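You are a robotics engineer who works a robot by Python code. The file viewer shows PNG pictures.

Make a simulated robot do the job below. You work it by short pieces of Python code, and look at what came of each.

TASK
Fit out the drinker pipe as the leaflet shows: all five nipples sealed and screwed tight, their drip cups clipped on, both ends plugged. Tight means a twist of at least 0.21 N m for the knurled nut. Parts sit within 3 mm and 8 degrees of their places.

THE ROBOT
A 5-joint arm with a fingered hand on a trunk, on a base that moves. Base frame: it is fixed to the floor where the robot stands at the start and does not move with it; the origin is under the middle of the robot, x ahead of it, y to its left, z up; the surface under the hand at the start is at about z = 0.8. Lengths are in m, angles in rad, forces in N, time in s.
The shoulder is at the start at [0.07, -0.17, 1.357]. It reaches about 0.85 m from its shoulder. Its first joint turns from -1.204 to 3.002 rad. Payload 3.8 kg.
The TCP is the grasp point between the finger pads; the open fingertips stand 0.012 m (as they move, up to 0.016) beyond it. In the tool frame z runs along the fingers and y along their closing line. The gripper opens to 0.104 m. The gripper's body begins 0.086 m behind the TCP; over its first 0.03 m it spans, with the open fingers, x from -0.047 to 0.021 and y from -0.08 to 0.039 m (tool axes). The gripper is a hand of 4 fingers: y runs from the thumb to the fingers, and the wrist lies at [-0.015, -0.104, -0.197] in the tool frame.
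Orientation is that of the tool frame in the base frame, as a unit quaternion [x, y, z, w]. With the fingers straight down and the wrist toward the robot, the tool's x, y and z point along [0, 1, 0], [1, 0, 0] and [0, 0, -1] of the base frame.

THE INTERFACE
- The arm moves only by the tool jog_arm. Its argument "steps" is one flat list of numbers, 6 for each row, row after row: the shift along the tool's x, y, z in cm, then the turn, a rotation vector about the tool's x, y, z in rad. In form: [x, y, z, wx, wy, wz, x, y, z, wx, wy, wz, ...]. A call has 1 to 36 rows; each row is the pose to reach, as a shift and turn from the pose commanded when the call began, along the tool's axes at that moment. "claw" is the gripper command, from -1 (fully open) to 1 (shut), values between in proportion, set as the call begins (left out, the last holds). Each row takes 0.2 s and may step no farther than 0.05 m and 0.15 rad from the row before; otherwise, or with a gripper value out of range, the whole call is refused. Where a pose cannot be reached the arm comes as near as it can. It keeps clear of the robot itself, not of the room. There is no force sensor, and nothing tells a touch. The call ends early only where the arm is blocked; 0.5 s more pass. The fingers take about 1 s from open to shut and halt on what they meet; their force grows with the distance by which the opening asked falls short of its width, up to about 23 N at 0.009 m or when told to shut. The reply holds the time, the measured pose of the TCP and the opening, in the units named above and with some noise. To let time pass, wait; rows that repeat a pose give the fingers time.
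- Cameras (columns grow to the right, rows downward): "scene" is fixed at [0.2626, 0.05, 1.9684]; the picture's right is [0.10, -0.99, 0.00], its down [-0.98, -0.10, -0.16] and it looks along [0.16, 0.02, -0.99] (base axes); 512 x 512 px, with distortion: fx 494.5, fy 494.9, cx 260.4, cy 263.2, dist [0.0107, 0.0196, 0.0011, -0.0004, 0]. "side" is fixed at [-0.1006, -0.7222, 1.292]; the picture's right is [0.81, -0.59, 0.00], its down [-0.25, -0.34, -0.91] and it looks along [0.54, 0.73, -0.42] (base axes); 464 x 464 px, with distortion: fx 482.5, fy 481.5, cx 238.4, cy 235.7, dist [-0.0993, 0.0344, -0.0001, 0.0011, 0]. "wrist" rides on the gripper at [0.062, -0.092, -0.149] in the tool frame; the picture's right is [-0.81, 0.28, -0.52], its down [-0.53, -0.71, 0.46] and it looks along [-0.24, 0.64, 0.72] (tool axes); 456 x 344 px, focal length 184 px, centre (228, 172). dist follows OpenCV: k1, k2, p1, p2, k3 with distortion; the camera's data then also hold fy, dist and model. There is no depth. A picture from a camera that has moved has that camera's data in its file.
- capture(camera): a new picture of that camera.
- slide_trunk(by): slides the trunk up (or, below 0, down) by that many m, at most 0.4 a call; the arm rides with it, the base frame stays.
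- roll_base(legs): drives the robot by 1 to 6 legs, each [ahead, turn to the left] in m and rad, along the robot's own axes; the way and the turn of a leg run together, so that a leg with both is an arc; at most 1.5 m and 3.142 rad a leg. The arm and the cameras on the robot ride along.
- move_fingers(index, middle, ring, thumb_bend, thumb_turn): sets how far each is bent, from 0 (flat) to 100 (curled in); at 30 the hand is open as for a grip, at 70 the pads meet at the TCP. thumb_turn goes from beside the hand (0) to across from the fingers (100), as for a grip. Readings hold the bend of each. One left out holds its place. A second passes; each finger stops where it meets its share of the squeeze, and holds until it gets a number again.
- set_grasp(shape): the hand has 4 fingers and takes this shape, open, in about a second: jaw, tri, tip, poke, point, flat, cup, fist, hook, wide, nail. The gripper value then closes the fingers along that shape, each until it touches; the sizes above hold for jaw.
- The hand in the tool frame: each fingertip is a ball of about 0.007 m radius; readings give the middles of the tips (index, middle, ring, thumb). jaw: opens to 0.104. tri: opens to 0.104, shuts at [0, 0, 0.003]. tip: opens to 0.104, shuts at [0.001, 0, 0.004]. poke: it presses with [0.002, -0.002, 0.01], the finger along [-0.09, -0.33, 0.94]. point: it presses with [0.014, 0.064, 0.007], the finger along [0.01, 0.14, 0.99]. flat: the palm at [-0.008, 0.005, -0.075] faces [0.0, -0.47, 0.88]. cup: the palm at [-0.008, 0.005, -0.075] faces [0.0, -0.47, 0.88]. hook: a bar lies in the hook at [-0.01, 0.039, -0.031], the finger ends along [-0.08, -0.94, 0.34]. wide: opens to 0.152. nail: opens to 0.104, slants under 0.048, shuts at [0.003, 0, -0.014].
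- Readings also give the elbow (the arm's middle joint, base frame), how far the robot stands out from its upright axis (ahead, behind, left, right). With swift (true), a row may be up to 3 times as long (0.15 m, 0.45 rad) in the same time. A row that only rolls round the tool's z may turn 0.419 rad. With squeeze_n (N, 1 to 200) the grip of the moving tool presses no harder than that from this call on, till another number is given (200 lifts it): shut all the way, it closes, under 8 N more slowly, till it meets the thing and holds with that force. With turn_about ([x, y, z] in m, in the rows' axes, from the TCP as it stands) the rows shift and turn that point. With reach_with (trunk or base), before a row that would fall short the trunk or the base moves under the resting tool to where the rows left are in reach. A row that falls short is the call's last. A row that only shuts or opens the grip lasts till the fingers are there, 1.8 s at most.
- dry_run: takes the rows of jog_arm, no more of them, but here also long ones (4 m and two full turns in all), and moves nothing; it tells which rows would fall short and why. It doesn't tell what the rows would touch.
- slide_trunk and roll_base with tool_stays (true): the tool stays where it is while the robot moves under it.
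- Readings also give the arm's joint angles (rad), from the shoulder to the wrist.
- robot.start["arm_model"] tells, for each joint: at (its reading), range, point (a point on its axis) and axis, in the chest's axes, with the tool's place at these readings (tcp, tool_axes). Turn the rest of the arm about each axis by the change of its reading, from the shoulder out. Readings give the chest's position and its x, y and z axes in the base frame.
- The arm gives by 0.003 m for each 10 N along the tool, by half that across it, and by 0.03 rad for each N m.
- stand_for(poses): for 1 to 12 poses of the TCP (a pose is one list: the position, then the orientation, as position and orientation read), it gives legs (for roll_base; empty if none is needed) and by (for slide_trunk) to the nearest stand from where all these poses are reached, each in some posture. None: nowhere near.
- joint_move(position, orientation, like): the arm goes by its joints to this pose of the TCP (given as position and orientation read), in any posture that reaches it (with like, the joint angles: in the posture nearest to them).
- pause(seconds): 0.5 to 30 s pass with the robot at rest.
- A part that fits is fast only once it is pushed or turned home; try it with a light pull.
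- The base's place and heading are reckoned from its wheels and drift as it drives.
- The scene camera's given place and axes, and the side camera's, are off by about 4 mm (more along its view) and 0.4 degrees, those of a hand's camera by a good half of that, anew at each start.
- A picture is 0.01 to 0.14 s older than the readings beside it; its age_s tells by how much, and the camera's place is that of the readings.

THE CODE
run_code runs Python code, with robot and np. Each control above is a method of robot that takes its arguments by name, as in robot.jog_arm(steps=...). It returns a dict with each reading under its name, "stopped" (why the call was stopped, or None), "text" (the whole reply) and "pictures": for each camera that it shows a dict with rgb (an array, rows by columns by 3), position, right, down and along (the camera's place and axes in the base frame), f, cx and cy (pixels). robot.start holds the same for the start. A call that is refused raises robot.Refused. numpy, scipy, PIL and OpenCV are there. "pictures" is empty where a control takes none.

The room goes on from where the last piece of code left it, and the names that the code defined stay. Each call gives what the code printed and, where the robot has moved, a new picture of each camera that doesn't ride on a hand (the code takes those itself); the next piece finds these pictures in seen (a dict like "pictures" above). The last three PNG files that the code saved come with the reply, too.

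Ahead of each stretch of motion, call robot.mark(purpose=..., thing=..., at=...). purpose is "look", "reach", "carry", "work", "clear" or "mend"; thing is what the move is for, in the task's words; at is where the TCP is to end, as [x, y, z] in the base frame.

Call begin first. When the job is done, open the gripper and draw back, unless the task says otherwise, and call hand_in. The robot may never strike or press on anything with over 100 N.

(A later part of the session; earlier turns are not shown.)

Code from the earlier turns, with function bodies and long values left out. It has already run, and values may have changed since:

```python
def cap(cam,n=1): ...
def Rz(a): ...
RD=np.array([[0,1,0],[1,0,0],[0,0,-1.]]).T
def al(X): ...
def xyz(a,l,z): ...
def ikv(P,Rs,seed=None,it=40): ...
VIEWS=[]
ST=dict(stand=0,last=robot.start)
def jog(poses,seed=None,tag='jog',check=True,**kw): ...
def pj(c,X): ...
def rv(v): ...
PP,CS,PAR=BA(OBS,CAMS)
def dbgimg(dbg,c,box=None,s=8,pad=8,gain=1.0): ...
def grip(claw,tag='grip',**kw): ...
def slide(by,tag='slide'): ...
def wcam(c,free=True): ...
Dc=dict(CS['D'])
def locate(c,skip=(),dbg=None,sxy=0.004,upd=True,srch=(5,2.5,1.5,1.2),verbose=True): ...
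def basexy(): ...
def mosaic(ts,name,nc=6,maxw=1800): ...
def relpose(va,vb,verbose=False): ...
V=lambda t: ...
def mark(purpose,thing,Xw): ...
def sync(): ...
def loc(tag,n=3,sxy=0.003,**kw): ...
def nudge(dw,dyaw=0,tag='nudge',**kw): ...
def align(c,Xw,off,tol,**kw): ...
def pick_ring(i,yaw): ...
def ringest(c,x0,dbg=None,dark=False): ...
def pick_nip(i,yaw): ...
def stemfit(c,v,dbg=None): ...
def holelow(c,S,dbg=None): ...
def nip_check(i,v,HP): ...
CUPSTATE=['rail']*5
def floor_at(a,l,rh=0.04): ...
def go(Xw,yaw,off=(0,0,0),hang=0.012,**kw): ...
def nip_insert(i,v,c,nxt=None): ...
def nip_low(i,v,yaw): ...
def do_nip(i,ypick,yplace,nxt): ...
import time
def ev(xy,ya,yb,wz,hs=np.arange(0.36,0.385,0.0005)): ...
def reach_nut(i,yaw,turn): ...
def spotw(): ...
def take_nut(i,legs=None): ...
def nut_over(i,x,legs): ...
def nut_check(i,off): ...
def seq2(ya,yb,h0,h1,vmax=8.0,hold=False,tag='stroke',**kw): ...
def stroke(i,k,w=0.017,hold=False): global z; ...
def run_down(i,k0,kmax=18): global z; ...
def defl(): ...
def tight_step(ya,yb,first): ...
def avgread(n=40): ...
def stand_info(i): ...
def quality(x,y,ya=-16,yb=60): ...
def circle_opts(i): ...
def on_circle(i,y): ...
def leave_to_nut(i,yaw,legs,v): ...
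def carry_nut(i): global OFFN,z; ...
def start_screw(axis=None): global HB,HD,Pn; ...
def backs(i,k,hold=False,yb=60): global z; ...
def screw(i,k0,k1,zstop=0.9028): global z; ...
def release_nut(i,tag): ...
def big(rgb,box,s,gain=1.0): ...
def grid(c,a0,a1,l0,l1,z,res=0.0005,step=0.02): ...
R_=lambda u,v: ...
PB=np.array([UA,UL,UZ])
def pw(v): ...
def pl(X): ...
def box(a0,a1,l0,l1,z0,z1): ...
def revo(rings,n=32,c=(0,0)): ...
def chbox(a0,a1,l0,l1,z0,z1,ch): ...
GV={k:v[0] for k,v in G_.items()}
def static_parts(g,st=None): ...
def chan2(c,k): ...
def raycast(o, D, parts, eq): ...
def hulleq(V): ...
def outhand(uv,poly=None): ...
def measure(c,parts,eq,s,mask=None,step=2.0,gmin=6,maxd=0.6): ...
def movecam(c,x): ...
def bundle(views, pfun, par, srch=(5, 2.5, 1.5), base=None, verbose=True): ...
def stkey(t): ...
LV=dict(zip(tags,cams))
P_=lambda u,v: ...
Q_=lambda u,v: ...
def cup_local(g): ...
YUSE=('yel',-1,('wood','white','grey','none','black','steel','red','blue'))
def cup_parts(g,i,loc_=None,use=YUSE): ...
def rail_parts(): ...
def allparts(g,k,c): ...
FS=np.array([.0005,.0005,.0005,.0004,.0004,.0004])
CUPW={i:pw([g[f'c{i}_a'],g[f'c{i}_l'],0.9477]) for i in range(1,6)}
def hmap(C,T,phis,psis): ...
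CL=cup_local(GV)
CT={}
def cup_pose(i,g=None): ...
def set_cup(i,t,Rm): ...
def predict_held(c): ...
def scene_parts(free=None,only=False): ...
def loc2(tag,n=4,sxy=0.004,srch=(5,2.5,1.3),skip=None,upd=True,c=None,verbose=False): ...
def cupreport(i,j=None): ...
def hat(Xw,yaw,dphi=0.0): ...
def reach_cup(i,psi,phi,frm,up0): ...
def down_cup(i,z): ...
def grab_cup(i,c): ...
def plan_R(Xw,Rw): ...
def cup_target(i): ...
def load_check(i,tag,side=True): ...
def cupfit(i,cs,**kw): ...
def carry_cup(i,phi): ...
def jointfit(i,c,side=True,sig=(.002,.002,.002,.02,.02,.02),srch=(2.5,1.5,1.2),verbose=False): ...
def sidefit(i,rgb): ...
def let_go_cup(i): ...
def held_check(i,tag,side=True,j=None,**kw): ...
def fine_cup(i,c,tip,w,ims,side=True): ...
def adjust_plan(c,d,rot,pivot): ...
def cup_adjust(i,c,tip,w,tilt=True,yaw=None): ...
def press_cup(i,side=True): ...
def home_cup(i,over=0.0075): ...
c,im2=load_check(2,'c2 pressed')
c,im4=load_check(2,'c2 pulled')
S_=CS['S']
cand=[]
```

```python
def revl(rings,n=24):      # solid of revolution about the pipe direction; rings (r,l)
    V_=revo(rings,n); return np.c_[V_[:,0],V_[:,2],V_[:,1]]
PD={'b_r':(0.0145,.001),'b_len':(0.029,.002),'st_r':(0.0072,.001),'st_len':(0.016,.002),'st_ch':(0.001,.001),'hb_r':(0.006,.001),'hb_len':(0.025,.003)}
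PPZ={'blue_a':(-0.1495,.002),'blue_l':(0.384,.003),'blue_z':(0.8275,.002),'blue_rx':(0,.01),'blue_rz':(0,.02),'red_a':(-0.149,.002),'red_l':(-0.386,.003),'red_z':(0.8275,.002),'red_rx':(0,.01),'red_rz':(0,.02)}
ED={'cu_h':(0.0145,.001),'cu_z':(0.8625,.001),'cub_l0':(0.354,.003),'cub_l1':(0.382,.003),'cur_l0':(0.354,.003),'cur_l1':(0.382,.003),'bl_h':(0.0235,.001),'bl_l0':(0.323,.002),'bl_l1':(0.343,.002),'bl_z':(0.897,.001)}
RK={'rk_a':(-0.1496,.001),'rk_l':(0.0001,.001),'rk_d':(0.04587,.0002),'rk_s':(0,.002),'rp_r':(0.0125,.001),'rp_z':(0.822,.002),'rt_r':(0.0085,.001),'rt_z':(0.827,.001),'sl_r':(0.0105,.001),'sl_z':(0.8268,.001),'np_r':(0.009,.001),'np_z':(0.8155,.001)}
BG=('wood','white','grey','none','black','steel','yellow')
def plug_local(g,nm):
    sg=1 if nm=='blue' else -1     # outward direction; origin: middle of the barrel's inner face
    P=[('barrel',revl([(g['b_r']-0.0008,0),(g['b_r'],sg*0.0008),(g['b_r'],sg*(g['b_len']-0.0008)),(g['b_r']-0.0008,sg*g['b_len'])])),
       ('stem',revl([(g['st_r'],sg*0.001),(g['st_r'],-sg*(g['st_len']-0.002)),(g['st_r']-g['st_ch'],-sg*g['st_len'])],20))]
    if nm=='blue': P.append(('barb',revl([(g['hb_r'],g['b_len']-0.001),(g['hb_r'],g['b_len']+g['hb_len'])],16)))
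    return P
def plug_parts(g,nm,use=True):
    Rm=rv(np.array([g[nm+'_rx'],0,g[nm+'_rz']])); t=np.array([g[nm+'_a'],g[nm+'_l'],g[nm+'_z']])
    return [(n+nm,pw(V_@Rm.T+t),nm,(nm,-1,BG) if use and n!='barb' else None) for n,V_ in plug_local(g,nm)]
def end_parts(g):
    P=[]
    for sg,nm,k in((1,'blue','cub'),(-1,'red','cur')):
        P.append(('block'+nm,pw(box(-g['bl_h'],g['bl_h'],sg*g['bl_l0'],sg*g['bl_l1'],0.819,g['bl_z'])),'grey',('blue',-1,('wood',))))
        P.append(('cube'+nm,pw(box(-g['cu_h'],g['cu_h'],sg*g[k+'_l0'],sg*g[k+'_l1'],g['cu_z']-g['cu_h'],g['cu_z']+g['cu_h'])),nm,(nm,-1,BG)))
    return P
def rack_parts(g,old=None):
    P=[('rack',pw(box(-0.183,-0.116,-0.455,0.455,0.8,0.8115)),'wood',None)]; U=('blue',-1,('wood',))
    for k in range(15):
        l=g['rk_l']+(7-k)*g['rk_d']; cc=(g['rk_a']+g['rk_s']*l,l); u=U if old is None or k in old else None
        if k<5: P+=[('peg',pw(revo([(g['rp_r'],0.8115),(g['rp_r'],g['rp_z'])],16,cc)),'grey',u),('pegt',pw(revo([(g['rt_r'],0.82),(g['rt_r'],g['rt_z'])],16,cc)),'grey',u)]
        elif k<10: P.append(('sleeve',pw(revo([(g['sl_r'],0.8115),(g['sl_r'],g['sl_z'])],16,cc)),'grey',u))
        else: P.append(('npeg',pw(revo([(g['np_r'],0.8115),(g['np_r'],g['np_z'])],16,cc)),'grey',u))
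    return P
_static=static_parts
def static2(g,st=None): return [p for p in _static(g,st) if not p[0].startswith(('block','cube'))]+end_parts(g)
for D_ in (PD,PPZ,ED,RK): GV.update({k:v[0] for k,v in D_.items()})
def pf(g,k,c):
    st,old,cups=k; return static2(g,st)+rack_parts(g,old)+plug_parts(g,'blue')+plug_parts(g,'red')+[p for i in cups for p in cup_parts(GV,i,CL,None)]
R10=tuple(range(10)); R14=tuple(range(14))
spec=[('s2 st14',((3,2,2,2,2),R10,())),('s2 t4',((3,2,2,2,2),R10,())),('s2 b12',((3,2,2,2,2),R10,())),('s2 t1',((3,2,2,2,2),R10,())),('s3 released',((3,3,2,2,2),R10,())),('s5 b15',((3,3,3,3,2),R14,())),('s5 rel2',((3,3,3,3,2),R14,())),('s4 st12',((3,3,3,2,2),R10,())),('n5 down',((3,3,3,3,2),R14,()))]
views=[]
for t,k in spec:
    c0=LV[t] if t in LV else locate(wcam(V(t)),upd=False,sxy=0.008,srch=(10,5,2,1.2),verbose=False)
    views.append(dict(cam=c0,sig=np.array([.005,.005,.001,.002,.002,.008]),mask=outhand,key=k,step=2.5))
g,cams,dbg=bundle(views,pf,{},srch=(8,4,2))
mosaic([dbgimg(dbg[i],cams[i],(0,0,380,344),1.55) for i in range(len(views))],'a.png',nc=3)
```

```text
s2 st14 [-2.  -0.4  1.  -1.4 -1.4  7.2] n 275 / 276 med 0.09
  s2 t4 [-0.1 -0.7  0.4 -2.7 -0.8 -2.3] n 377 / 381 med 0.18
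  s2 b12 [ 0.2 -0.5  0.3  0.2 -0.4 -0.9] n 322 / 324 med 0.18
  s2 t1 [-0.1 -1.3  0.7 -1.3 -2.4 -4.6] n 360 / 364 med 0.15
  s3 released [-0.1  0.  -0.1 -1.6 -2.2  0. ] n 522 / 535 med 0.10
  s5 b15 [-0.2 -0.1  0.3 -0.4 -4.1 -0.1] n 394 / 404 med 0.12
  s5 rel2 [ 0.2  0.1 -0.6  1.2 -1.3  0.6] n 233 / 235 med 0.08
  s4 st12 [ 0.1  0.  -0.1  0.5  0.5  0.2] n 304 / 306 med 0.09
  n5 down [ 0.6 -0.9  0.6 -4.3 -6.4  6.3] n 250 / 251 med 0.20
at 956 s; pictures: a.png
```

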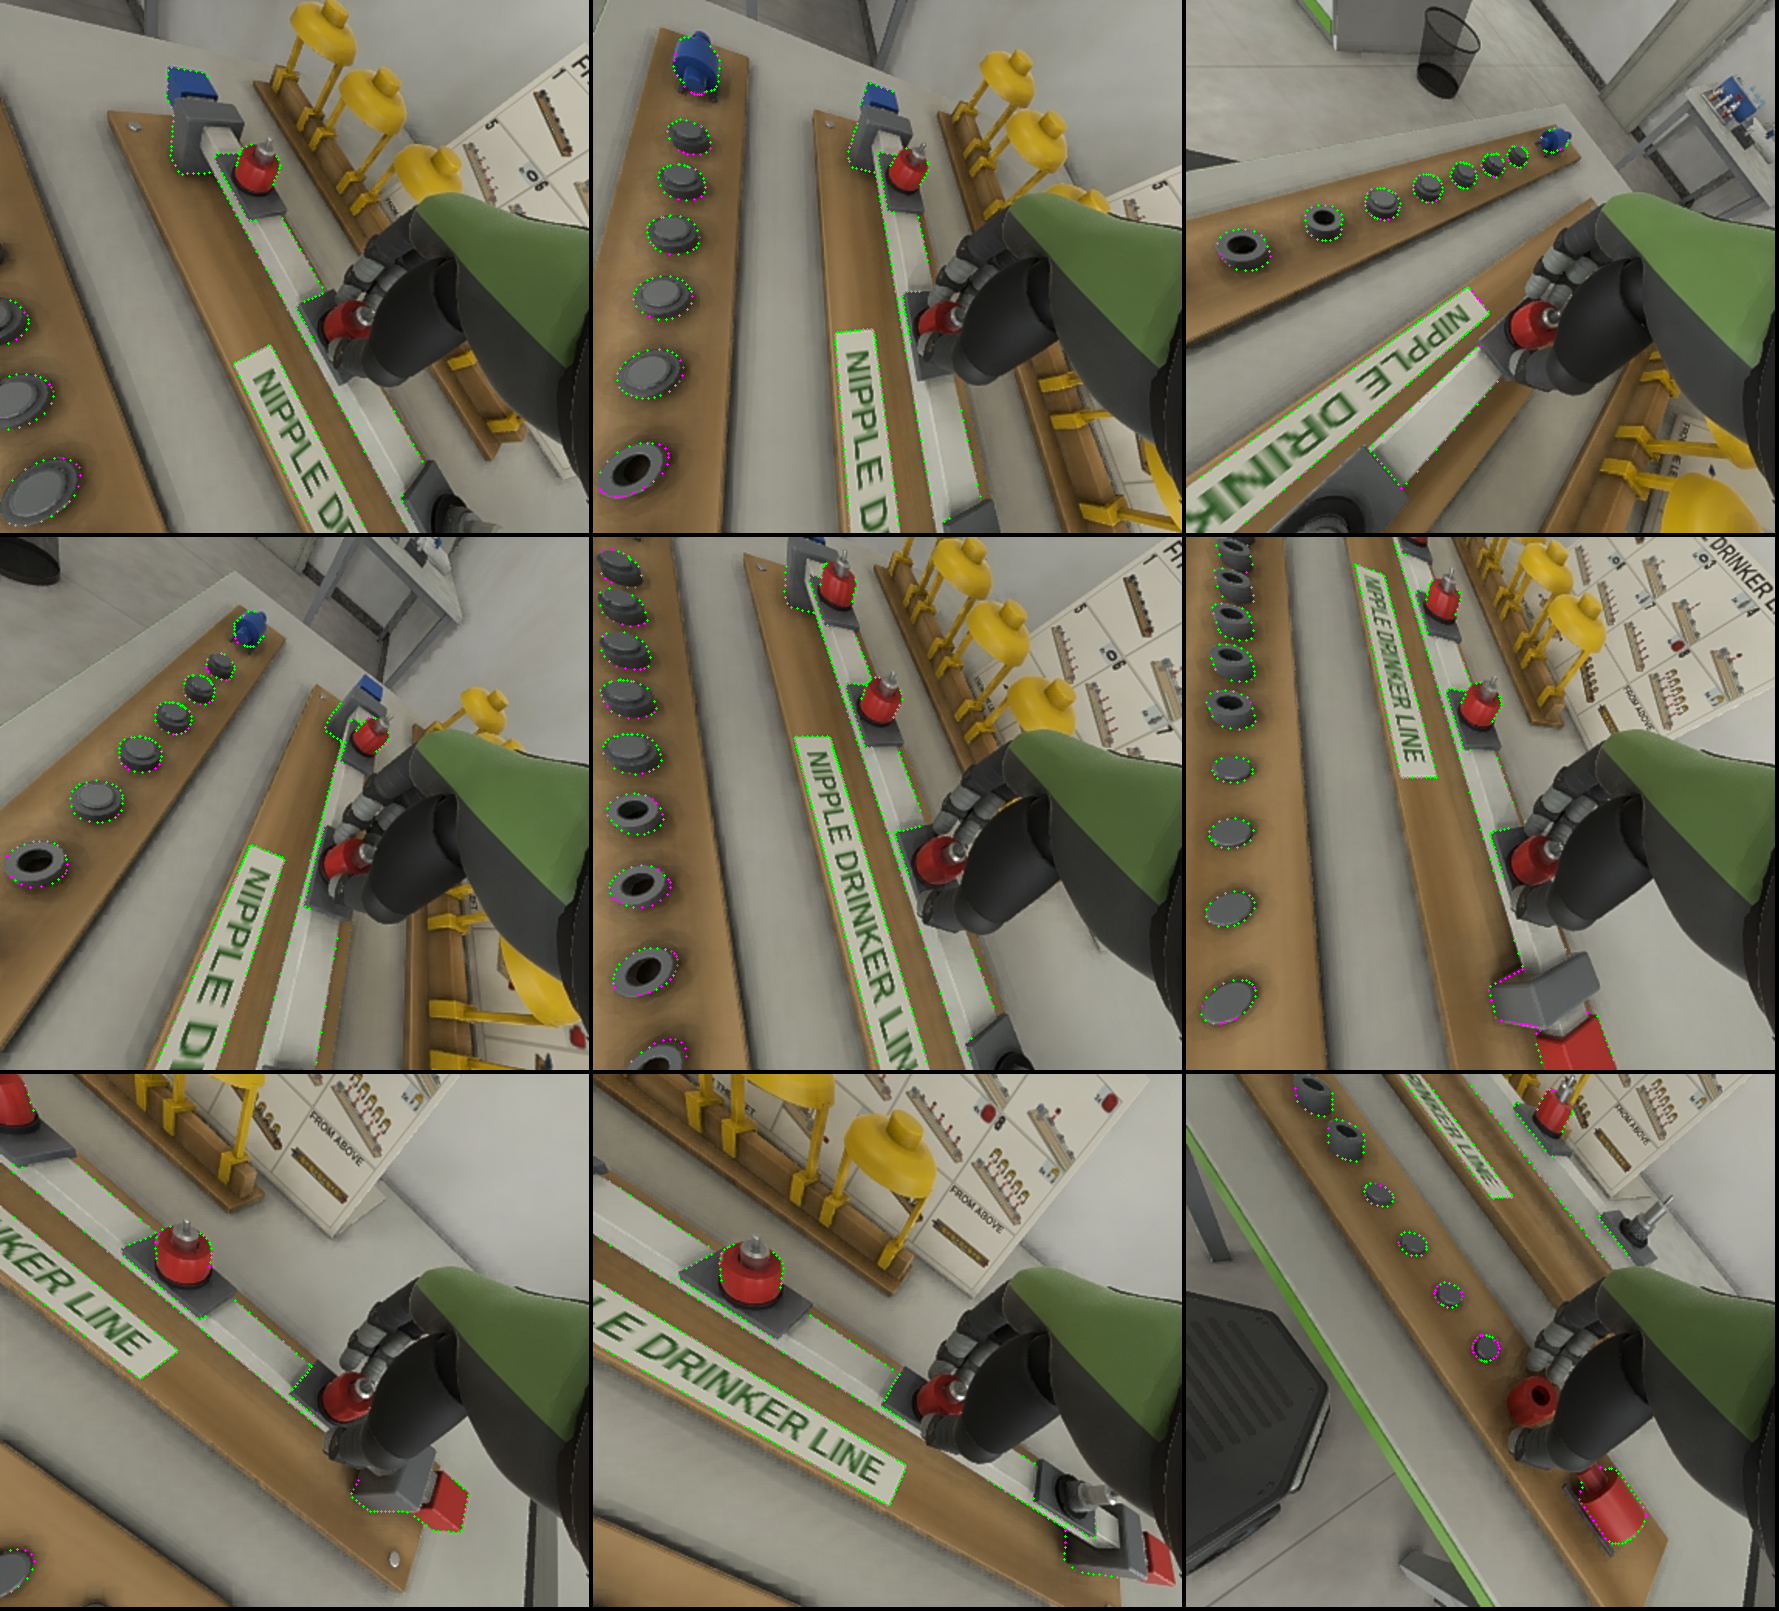

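```python
for v,cc in zip(views,cams): v['cam']=cc; v['sig']=np.array([.002,.002,.001,.003,.003,.004])
polyS=np.array([[185,290],[225,245],[228,155],[512,100],[512,200],[400,275],[340,310],[345,512],[0,512],[0,290]],np.float32); polyD=np.array([[0,0],[464,0],[400,20],[290,130],[275,165],[250,165],[225,75],[140,40],[150,464],[0,464]],np.float32)
ALLK=((3,)*5,None,(1,2,3,4,5)); Sv=dict(S_); Sv['tag']='scene'; Dv=dict(Dc); Dv['tag']='side'
vs=views+[dict(cam=Sv,sig=FS,mask=lambda uv:outhand(uv,polyS),key=ALLK,ss=0.6,step=1.2),dict(cam=Dv,sig=FS,mask=lambda uv:outhand(uv,polyD),key=ALLK,ss=0.8,step=1.2)]
t0=time.time(); g,cams2,dbg=bundle(vs,pf,{**{k:v for k,v in PD.items() if not k.startswith('hb')},**PPZ,**ED,**RK},srch=(3,2,1.3)); print(time.time()-t0)
mosaic([dbgimg(dbg[-1],cams2[-1],(280,355,335,410),10),dbgimg(dbg[-1],cams2[-1],(350,295,415,360),9),dbgimg(dbg[-1],cams2[-1],(160,170,250,215),7),dbgimg(dbg[-2],cams2[-2],(100,212,142,245),14),dbgimg(dbg[-2],cams2[-2],(418,340,458,372),14),dbgimg(dbg[-2],cams2[-2],(140,155,190,200),11),
  dbgimg(dbg[8],cams2[8],(235,245,305,315),8),dbgimg(dbg[1],cams2[1],(40,10,100,75),9),dbgimg(dbg[6],cams2[6],(220,235,310,305),7)],'a.png',nc=3)
```

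```text
s2 st14 [-0.   0.1  0.2  0.3  0.6 -0.2] n 273 / 280 med 0.09
  s2 t4 [ 0.   0.3  0.  -0.1 -0.9 -0.7] n 363 / 369 med 0.12
  s2 b12 [ 0.   0.   0.   0.8 -1.  -0.7] n 325 / 327 med 0.14
  s2 t1 [ 0.   0.4  0.1 -0.9 -0.9 -0.6] n 354 / 358 med 0.10
  s3 released [ 0.1  0.2 -0.  -0.4  1.  -0.5] n 508 / 521 med 0.09
  s5 b15 [-0.3 -0.2  0.3 -0.8 -2.3 -0.3] n 384 / 393 med 0.10
  s5 rel2 [-0.4 -0.   0.9 -3.2 -0.6 -1.1] n 227 / 231 med 0.09
  s4 st12 [ 0.  -0.1 -0.   0.6 -0.1  0.2] n 304 / 305 med 0.09
  n5 down [-0.   0.5 -0.6 -1.8 -4.7 -2.5] n 248 / 249 med 0.10
  scene [-0.2  0.1  0.9  0.2 -0.1 -0.5] n 411 / 443 med 0.12
  side [-0.7 -0.1 -0.2  0.2 -0.4 -0.5] n 856 / 861 med 0.13
b_r 14.6±0.1  b_len 28.2±0.3  st_r 6.8±0.2  st_len 12.6±0.5  st_ch 0.9±0.4  blue_a -149.8±0.2  blue_l 385.5±0.4  blue_z 826.2±0.3  blue_rx -1.1±8.8  blue_rz 1.8±8.9  red_a -150.2±0.2  red_l -385.4±0.3  red_z 827.6±0.2  red_rx 3.3±8.5  red_rz -8.5±8.0  cu_h 14.3±0.1  cu_z 862.6±0.1  cub_l0 356.2±1.8  cub_l1 383.0±0.3  cur_l0 355.6±0.3  cur_l1 383.9±0.2  bl_h 23.0±0.1  bl_l0 322.8±0.2  bl_l1 344.7±0.2  bl_z 897.0±1.0  rk_a -149.5±0.0  rk_l 0.2±0.1  rk_d 46.0±0.0  rk_s 0.1±0.2  rp_r 12.2±0.0  rp_z 822.4±0.1  rt_r 10.0±0.3  rt_z 824.8±0.3  sl_r 10.8±0.0  sl_z 826.3±0.1  np_r 8.7±0.0  np_z 816.4±0.1
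38.60654592514038
at 956 s; pictures: a.png
```

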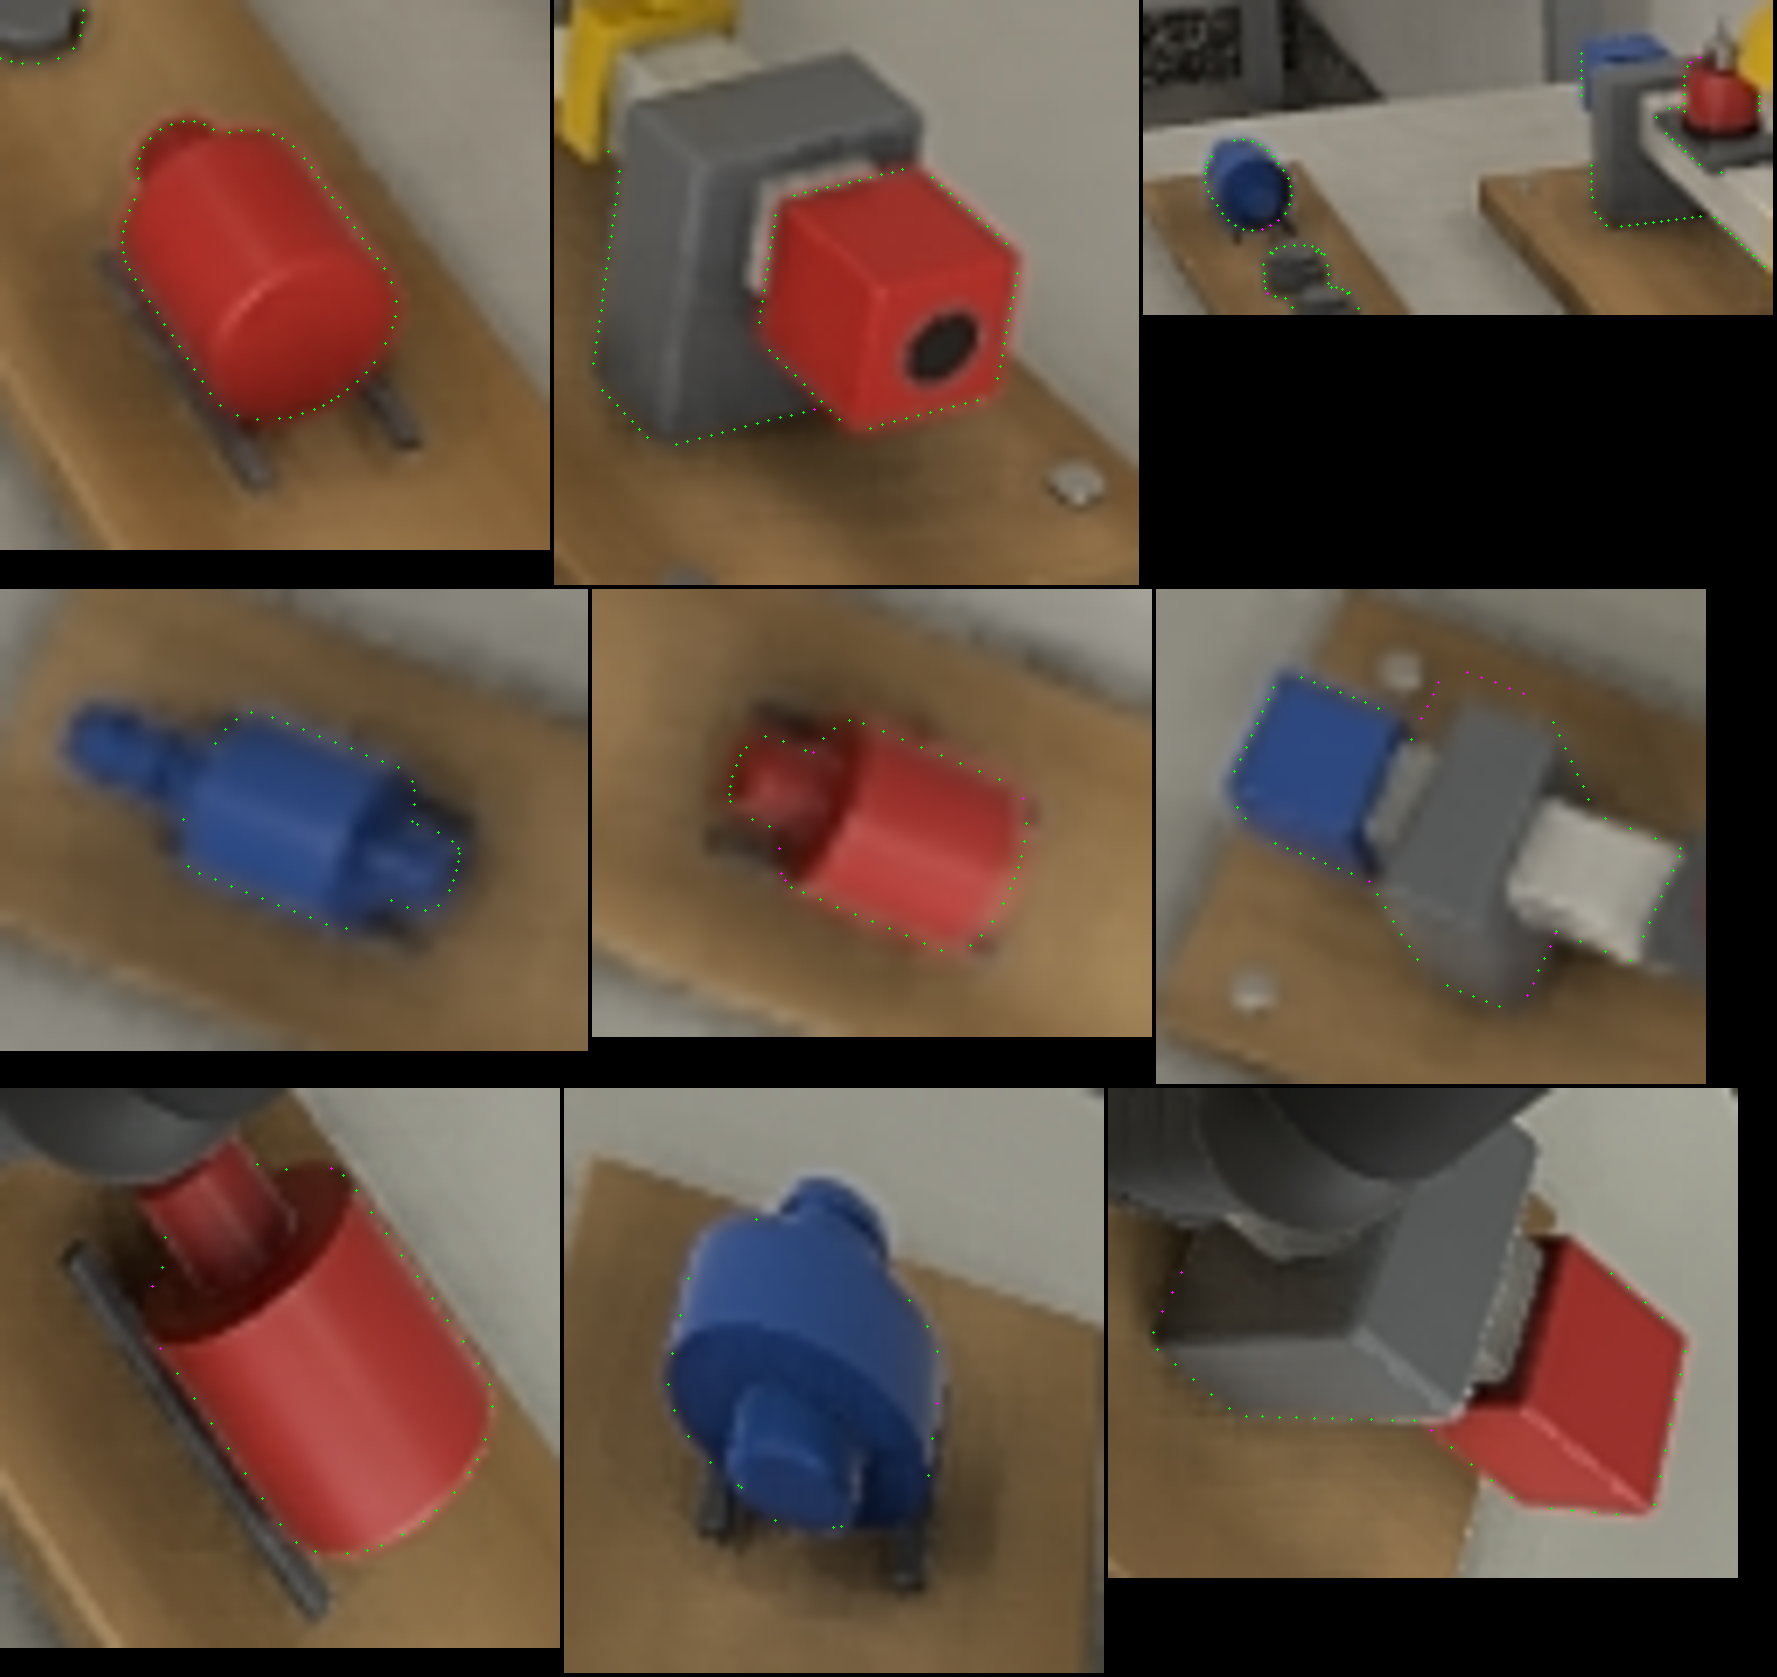

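```python
GV.update(g); GV['bl_z']=0.881; GV['blue_z']=GV['red_z']=0.8270; GV['blue_rx']=GV['red_rx']=0; GV['st_len']=0.0135; GV['cub_l1']=GV['cur_l1']=0.3836; GV['cub_l0']=GV['cur_l0']=0.3556
def evalpose(C,ph,T,psi):
    # returns h, margin, dh/dl, dh/droll (per degree)
    Rp=Rz(-np.radians(ph)); P=np.array([Rp@[t[0]-C[0],t[1]-C[1],0] for t in T]); R=Rz(np.radians(psi-ph))@RD; el=Rp@[0,1,0]
    X,m=ikv(P,R); gl=(ikv(P+0.001*el,R,seed=X)[0][:,5]-X[:,5])/0.001; gr=(ikv(P,rv(el*np.radians(0.2))@R,seed=X)[0][:,5]-X[:,5])/0.2
    return X[:,5],m,gl,gr
Tb=[al(pw([-0.1497,0.401,0.83]))[:2],al(pw([0,0.410,0.866]))[:2]]; print(Tb,al(basexy()))
res=[]
for ca in np.arange(-0.1,0.141,0.04):
  for cl in np.arange(-0.1,0.46,0.05):
    if np.hypot(ca-0.335,cl-0.63)<0.34: continue
    for ph in range(70,141,10):
        h,m,gl,gr=evalpose((ca,cl),ph,Tb,180)
        if m.min()>0.08 and h.max()<0.58 and h.min()>0.15: res.append((abs(gl[1]/gr[1])*0.02,ca,cl,ph,*h,*m,gl[1],gr[1]*1e3))
res.sort(); print(len(res)); print('roll/20mm  a l phi  h_pick h_ins m_pick m_ins dh/dl dh/deg')
for r in res[:40]: print(np.round(r,3))
```

```text
[array([0.3742, 0.5312]), array([0.5239, 0.5399])] [0.1148 0.1548 0.    ]
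21
roll/20mm  a l phi  h_pick h_ins m_pick m_ins dh/dl dh/deg
[  3.648  -0.06    0.25   70.      0.307   0.201   0.16    0.118  -3.946 -21.634]
[  3.996  -0.02    0.25   70.      0.29    0.259   0.127   0.114  -2.422 -12.121]
[  4.279   0.02    0.1    90.      0.302   0.237   0.237   0.135  -2.764 -12.919]
[  4.355   0.02    0.15   80.      0.203   0.204   0.136   0.228  -4.037 -18.542]
[ 4.475  0.02   0.25  70.     0.244  0.285  0.081  0.138 -2.153 -9.62 ]
[ 4.476  0.06   0.2   80.     0.297  0.333  0.194  0.086 -1.456 -6.506]
[ 4.501  0.06   0.1   90.     0.28   0.275  0.266  0.146 -2.071 -9.203]
[  4.574   0.02    0.05  100.      0.34    0.216   0.145   0.104  -3.865 -16.902]
[  4.578   0.06    0.05  100.      0.334   0.281   0.189   0.097  -2.013  -8.797]
[  4.772   0.1     0.05  100.      0.319   0.31    0.249   0.111  -1.638  -6.864]
[ 4.844  0.1    0.1   90.     0.232  0.291  0.199  0.175 -1.875 -7.743]
[  5.058   0.1     0.    110.      0.356   0.301   0.161   0.084  -1.857  -7.342]
[  5.059   0.14    0.05  100.      0.29    0.325   0.324   0.137  -1.489  -5.886]
[  5.069   0.06    0.    110.      0.359   0.243   0.126   0.087  -3.265 -12.882]
[ 5.085  0.1    0.2   80.     0.223  0.337  0.118  0.125 -1.467 -5.77 ]
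[ 5.098  0.14   0.15  90.     0.281  0.365  0.228  0.096 -1.149 -4.506]
[  5.232   0.14    0.    110.      0.345   0.33    0.207   0.097  -1.506  -5.758]
[  5.266   0.1     0.    100.      0.219   0.183   0.282   0.248  -5.19  -19.713]
[  5.797   0.14   -0.05  120.      0.37    0.304   0.147   0.087  -2.032  -7.009]
[  5.884   0.14   -0.05  110.      0.27    0.222   0.303   0.195  -3.56  -12.101]
[  6.014   0.1    -0.05  120.      0.37    0.229   0.119   0.097  -5.264 -17.504]
at 956 s; pictures: none, as the robot has not moved
```

```python
PLUG={'blue':'rack','red':'rack'}
def scene_parts(free=None,only=False):
    P=static2(GV)+rail_parts()+rack_parts(GV)
    for nm in('blue','red'):
        if nm!=free: P+=plug_parts(GV,nm,PLUG[nm]!='held')
    for i in range(1,6):
        if i!=free: P+=cup_parts(GV,i,CL,None if CUPSTATE[i-1]=='held' else YUSE)
    return [(n,V_,cl,None) for n,V_,cl,u in P] if only else P
for ps in (57,58,59):
  for T in (al(CUPW[1]),al(PP['s1'])):
    phs=(70,71,72,73); h,m,gr=hmap(al(basexy())[:2],T,np.array(phs),np.array([ps])); print(ps,phs,h.ravel(),m.ravel(),gr.ravel())
for ph in range(80,94,2): print(ph,np.round(evalpose(al(basexy())[:2],ph,Tb,180),3).tolist())
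```

```text
57 (70, 71, 72, 73) [0.3534 0.3582 0.3627 0.3671] [0.0347 0.0302 0.0263 0.0231] [0.4605 0.4436 0.4276 0.4126]
57 (70, 71, 72, 73) [0.3613 0.365  0.369  0.3733] [0.083  0.0861 0.0901 0.0954] [0.55   0.6004 0.6573 0.7223]
58 (70, 71, 72, 73) [0.3475 0.3526 0.3575 0.3622] [0.054  0.0488 0.0444 0.0407] [0.4659 0.4495 0.4342 0.4202]
58 (70, 71, 72, 73) [0.3609 0.3649 0.3692 0.3738] [0.0848 0.0886 0.0934 0.0994] [0.5902 0.6417 0.6998 0.7659]
59 (70, 71, 72, 73) [0.3418 0.3473 0.3525 0.3575] [0.0723 0.0666 0.0617 0.0575] [0.4789 0.4624 0.4474 0.4339]
59 (70, 71, 72, 73) [0.3607 0.365  0.3696 0.3745] [0.0873 0.0917 0.0972 0.1039] [0.6304 0.6824 0.7409 0.8073]
80 [[0.275, 0.243], [-9.0, 0.193], [0.079, -3.076], [0.006, -0.011]]
82 [[0.046, 0.283], [-9.0, 0.236], [-0.185, -2.128], [0.002, -0.008]]
84 [[0.11, 0.312], [-9.0, 0.178], [159.388, -1.693], [0.803, -0.007]]
86 [[0.242, 0.335], [0.169, 0.133], [-3.042, -1.427], [-0.005, -0.006]]
88 [[0.289, 0.355], [0.231, 0.095], [-1.849, -1.244], [-0.003, -0.005]]
90 [[0.321, 0.371], [0.28, 0.064], [-1.398, -1.107], [-0.003, -0.005]]
92 [[0.346, 0.385], [0.22, 0.036], [-1.141, -1.0], [-0.003, -0.004]]
at 956 s; pictures: none, as the robot has not moved
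```

```python
c,z=reach_cup(1,58.5,70,'drip cup 2',0.03); c=down_cup(1,z); grab_cup(1,c)
c,tip,w,ims=held_check(1,'c1 gripped',j=0.4256); mosaic(ims+[dbgimg(c['dbg'],c,(0,0,380,344),2.4)] if 'dbg' in c else ims,'a.png')
```

```text
up 0.030 h 0.344 margin 0.06
   off 2.4 mm [-2.3  0.5 28.9]
   knob in tool [0.6 0.3 0.1]
t 963.8 table [0.6833 0.5547 0.9466] zc 0.9460 dz 0.6 yaw_t 58.7 rad [-0.002 -0.    -0.001] w 0.0388 bend [54.0, 55.0, 95.0, 55.0, 100.0]
   grip 0.0206 [[9.2, 18.8, 4.2], [-7.8, 17.3, 4.2], [1.4, -17.5, 3.5]]
   WEAK LOC 10 10
   fit [(109, 116), (1296, 1416)] knob in tool [ 1.3 -0.5 -2.1] tcp z 0.9465
   cup 1 knob [158.8  -1.3 948.6] tips [158.   -3.5 822.6] rot deg [-1.   0.4  0.1]
at 965 s; pictures: scene, side, a.png
```

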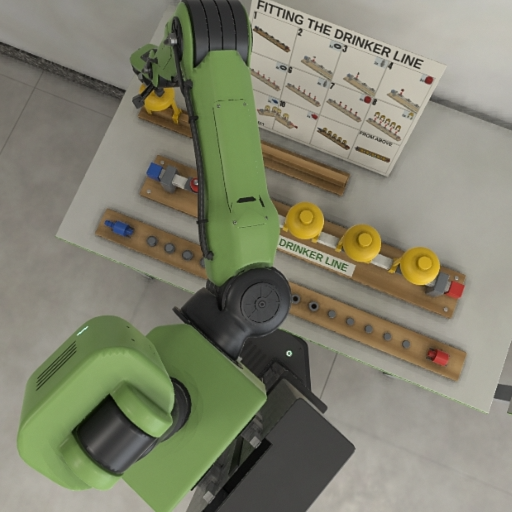

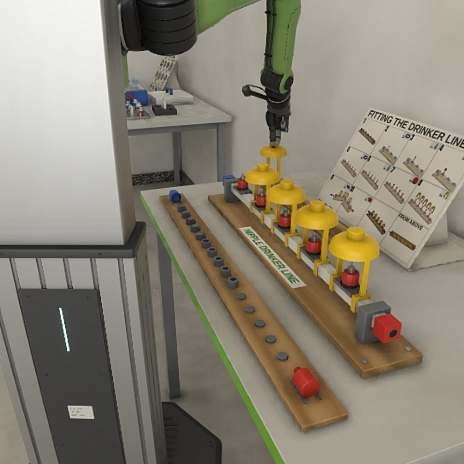

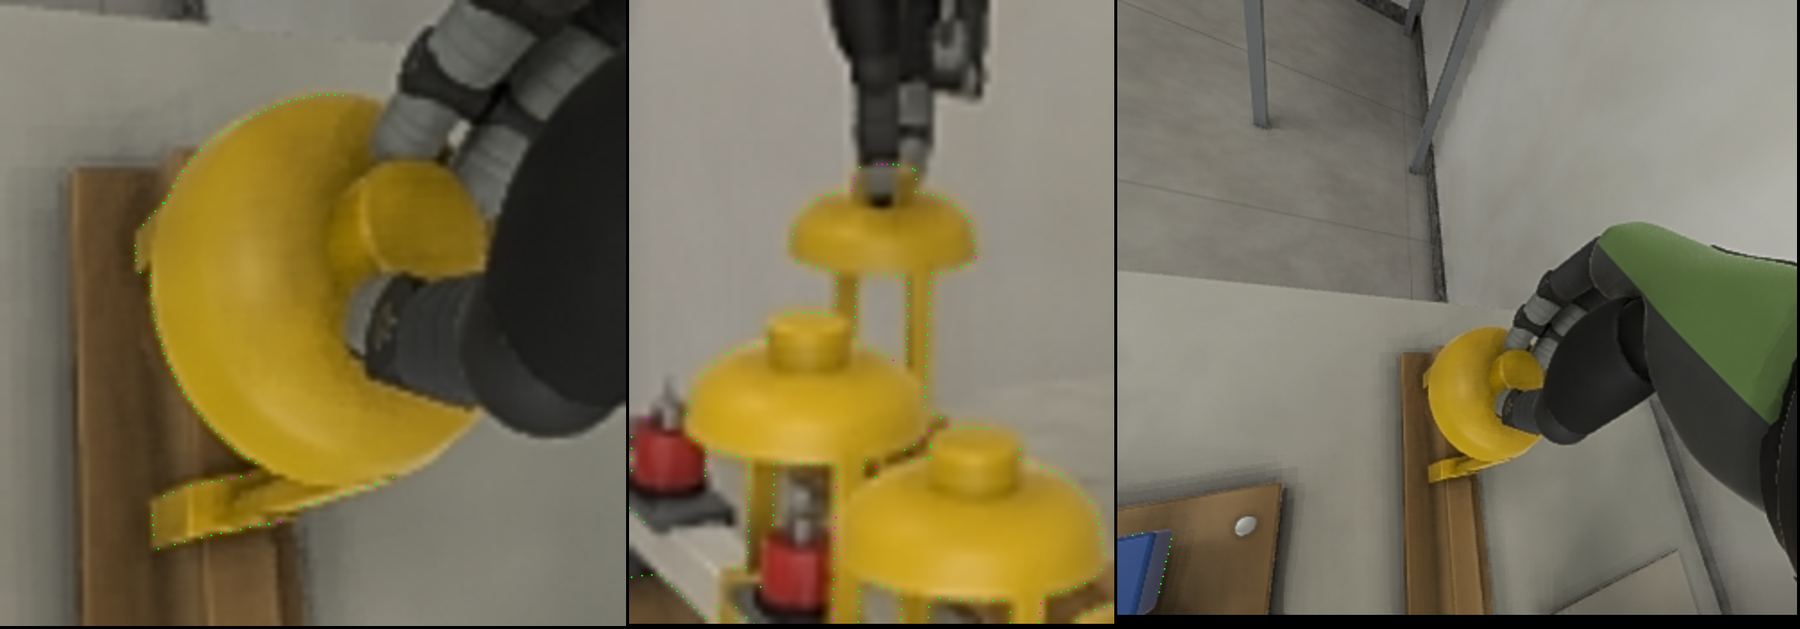

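```python
i=1; S=PP['s1']; mark('carry','drip cup 1',np.r_[S[:2],0.9765]); sync()
t,Rm=cup_pose(1); GV['c1_rx']*=0.4; t,Rm=cup_pose(1); p,R=c['tool']; CT[1]=(R.T@(t-p),R.T@Rm)
o,sd,P=plan_R(*cup_target(1)); up=1.057-P[:,2].min(); print(np.round(P,3),up,ST['last']['trunk travel left (down, up)'])
slide(max(up,0.111)); sync(); o,sd,P=plan_R(*cup_target(1)); jog(o,sd,'goto')
loc2('c1 above',4,sxy=0.005,srch=(6,3,1.3)); c,tip,w,ims=held_check(1,'c1 above')
if np.abs(tip[:2]).max()<0.007:
    slide(0.8800+0.1283+0.002+1.0*max(0,np.linalg.norm(tip[:2])-0.001)-GV['c1_z']); c,tip,w,ims=held_check(1,'c1 low')
keep=dict(GV); g,cams,dbg=jointfit(1,c,False); GV.update(g); cupreport(1); GV.update(keep); mosaic(ims,'a.png')
```

```text
[[0.669 0.539 0.938]
 [0.647 0.516 0.927]
 [0.619 0.487 0.919]
 [0.59  0.457 0.917]
 [0.563 0.428 0.919]
 [0.54  0.405 0.924]
 [0.525 0.389 0.929]] 0.14011375484926858 [-0.741, 0.199]
   fit [(346, 390), (1382, 1521)] knob in tool [ 1.  -0.1 -1.1] tcp z 1.0695
   cup 1 knob [  -0.4   -0.5 1070.6] tips [  0.1  -1.3 944.6] rot deg [-0.4 -0.2 -0.8]
   fit [(351, 403), (1347, 1494)] knob in tool [ 1.  -0.4 -1.2] tcp z 1.0097
   cup 1 knob [  -1.2   -1.1 1010.8] tips [ -0.4  -1.6 884.8] rot deg [-0.3 -0.4 -0.9]
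   cup 1 knob [  -2.1   -1.7 1013. ] tips [ -0.9  -1.6 887. ] rot deg [ 0.1 -0.5 -1.3]
at 971 s; pictures: scene, side, a.png
```

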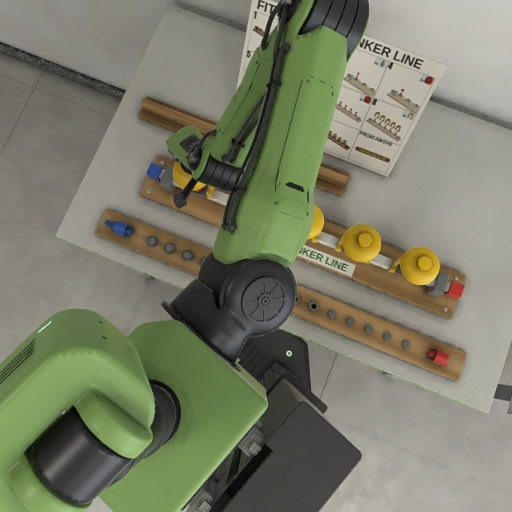

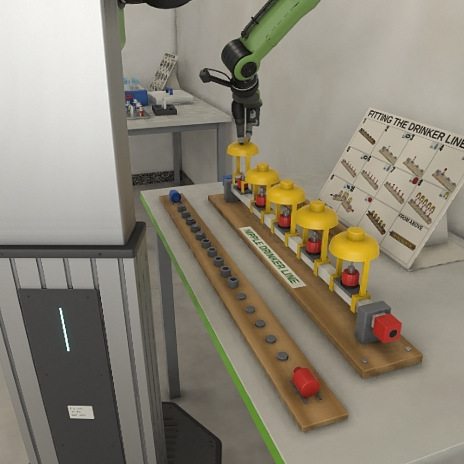

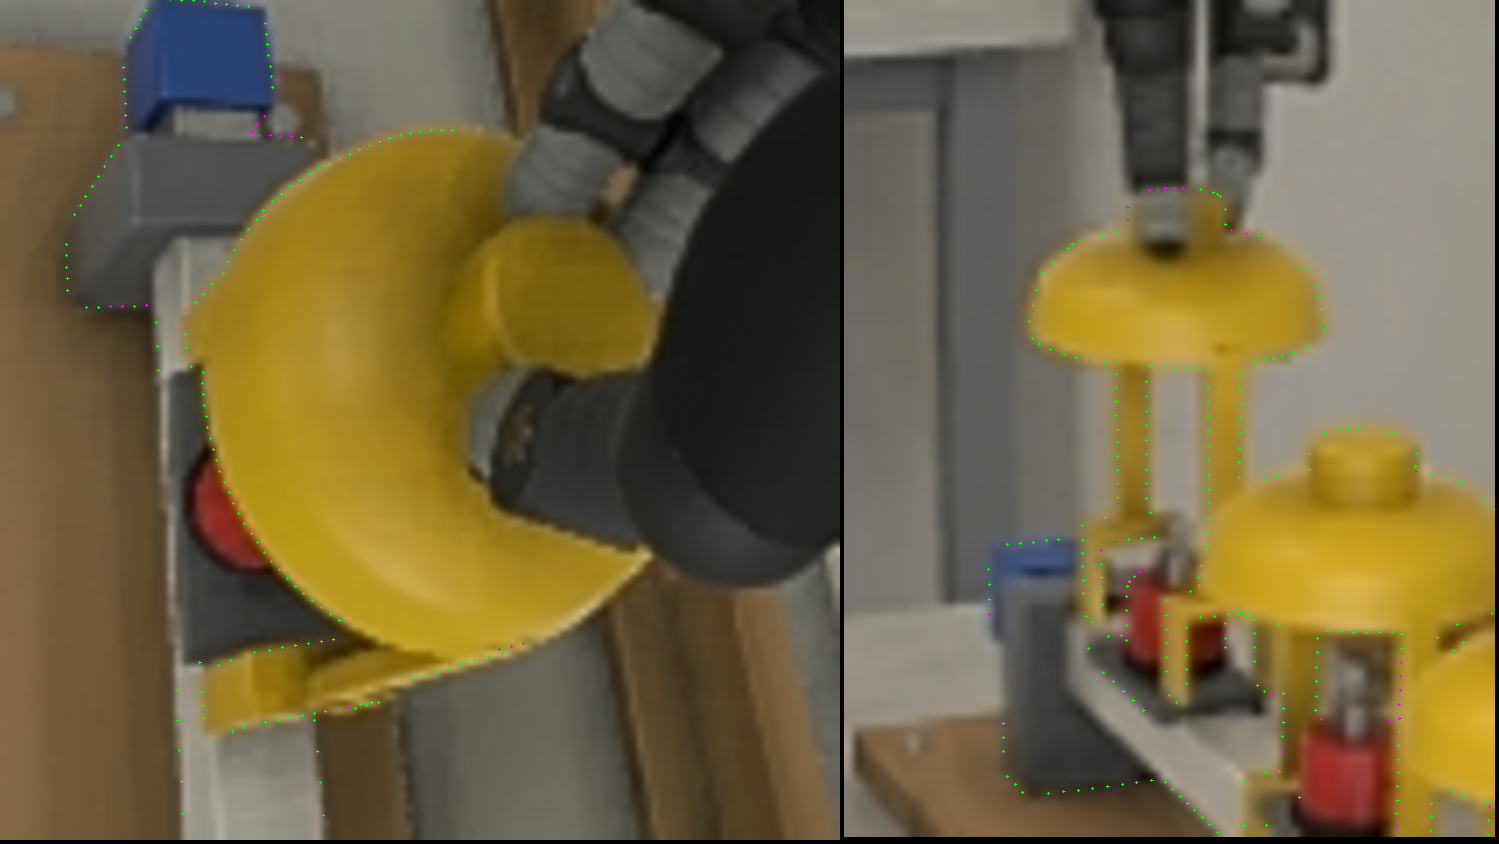

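```python
tip[0]=-0.0005; cup_adjust(1,c,tip,w,tilt=False,yaw=np.radians(-1.0)); c,tip,w,ims=held_check(1,'c1 low'); mosaic(ims,'a.png')
keep=dict(GV); g,cams,dbg=jointfit(1,c,False); GV.update(g); cupreport(1); GV.update(keep)
```

```text
adjust dz 0.2
   fit [(348, 402), (1325, 1453)] knob in tool [ 1.  -0.3 -1. ] tcp z 1.0095
   cup 1 knob [   0.     0.3 1010.5] tips [  0.7  -0.6 884.5] rot deg [-0.4 -0.3 -0.1]
   cup 1 knob [  -0.7   -0.5 1012.7] tips [  0.4  -0.5 886.7] rot deg [ 0.  -0.5 -0.3]
at 971 s; pictures: scene, side, a.png
```

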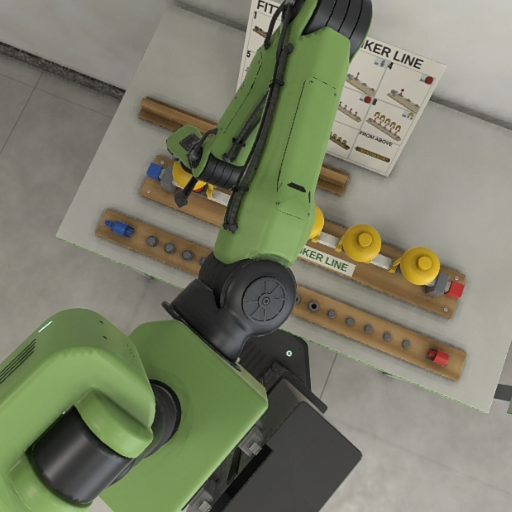

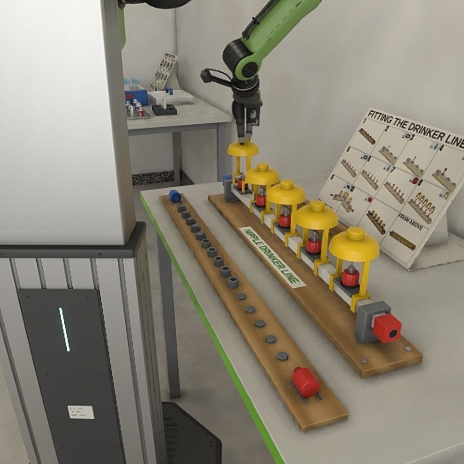

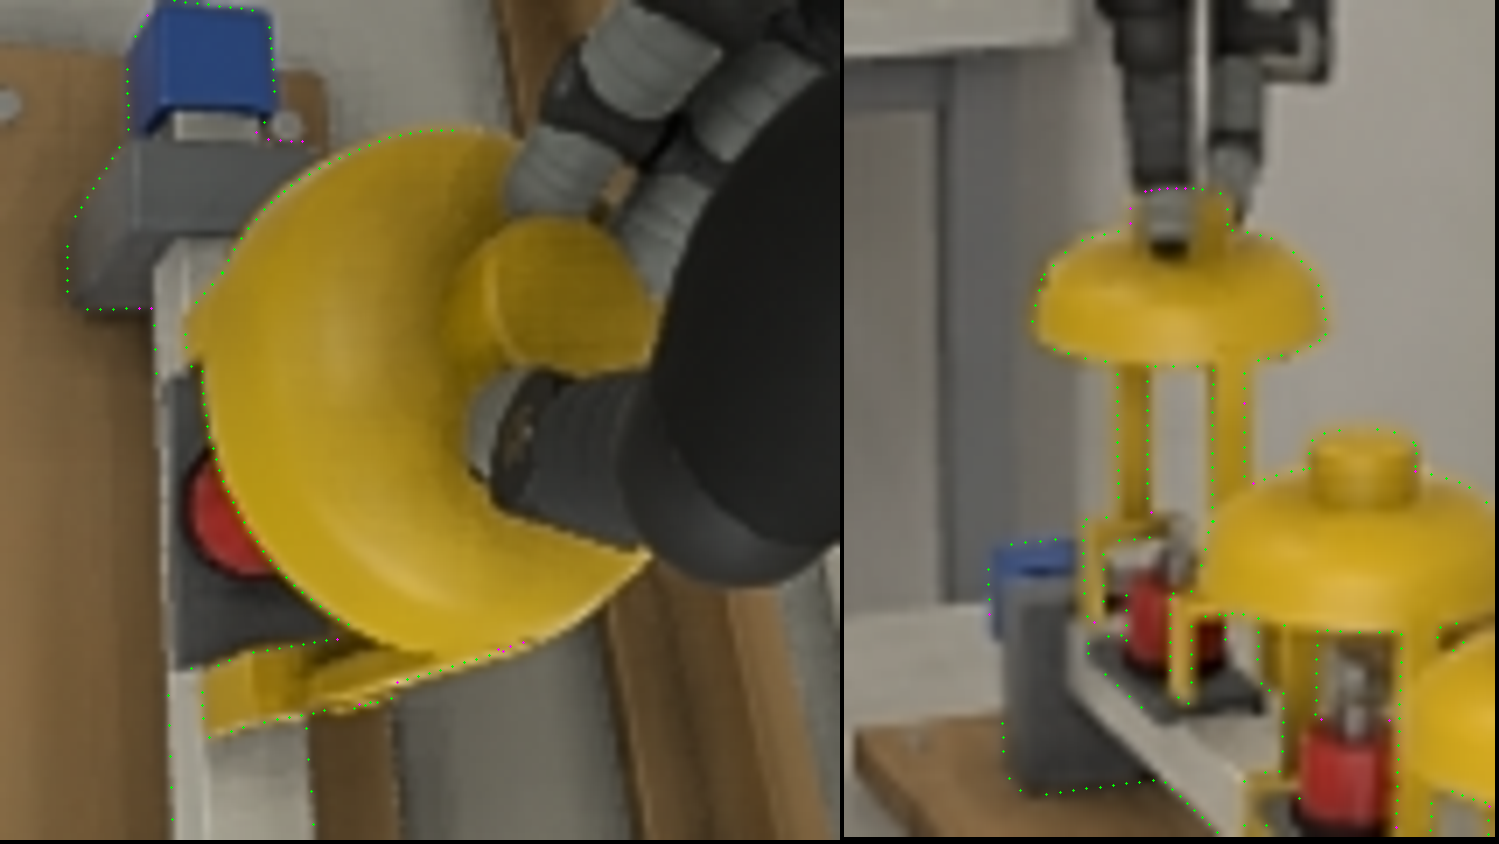

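```python
nudge(np.array([-0.0007,0.0003,0])@PB); c,tip,w,ims=held_check(1,'c1 low'); mosaic(ims,'a.png')
keep=dict(GV); g,cams,dbg=jointfit(1,c,False); GV.update(g); cupreport(1); GV.update(keep)
```

```text
fit [(349, 397), (1337, 1468)] knob in tool [ 1.1 -0.3 -1.1] tcp z 1.0101
   cup 1 knob [  -0.9    0.1 1011.3] tips [ -0.1  -0.6 885.3] rot deg [-0.3 -0.3 -0. ]
   cup 1 knob [  -1.6   -0.7 1013.4] tips [ -0.6  -0.4 887.4] rot deg [ 0.1 -0.4 -0.3]
at 972 s; pictures: scene, side, a.png
```

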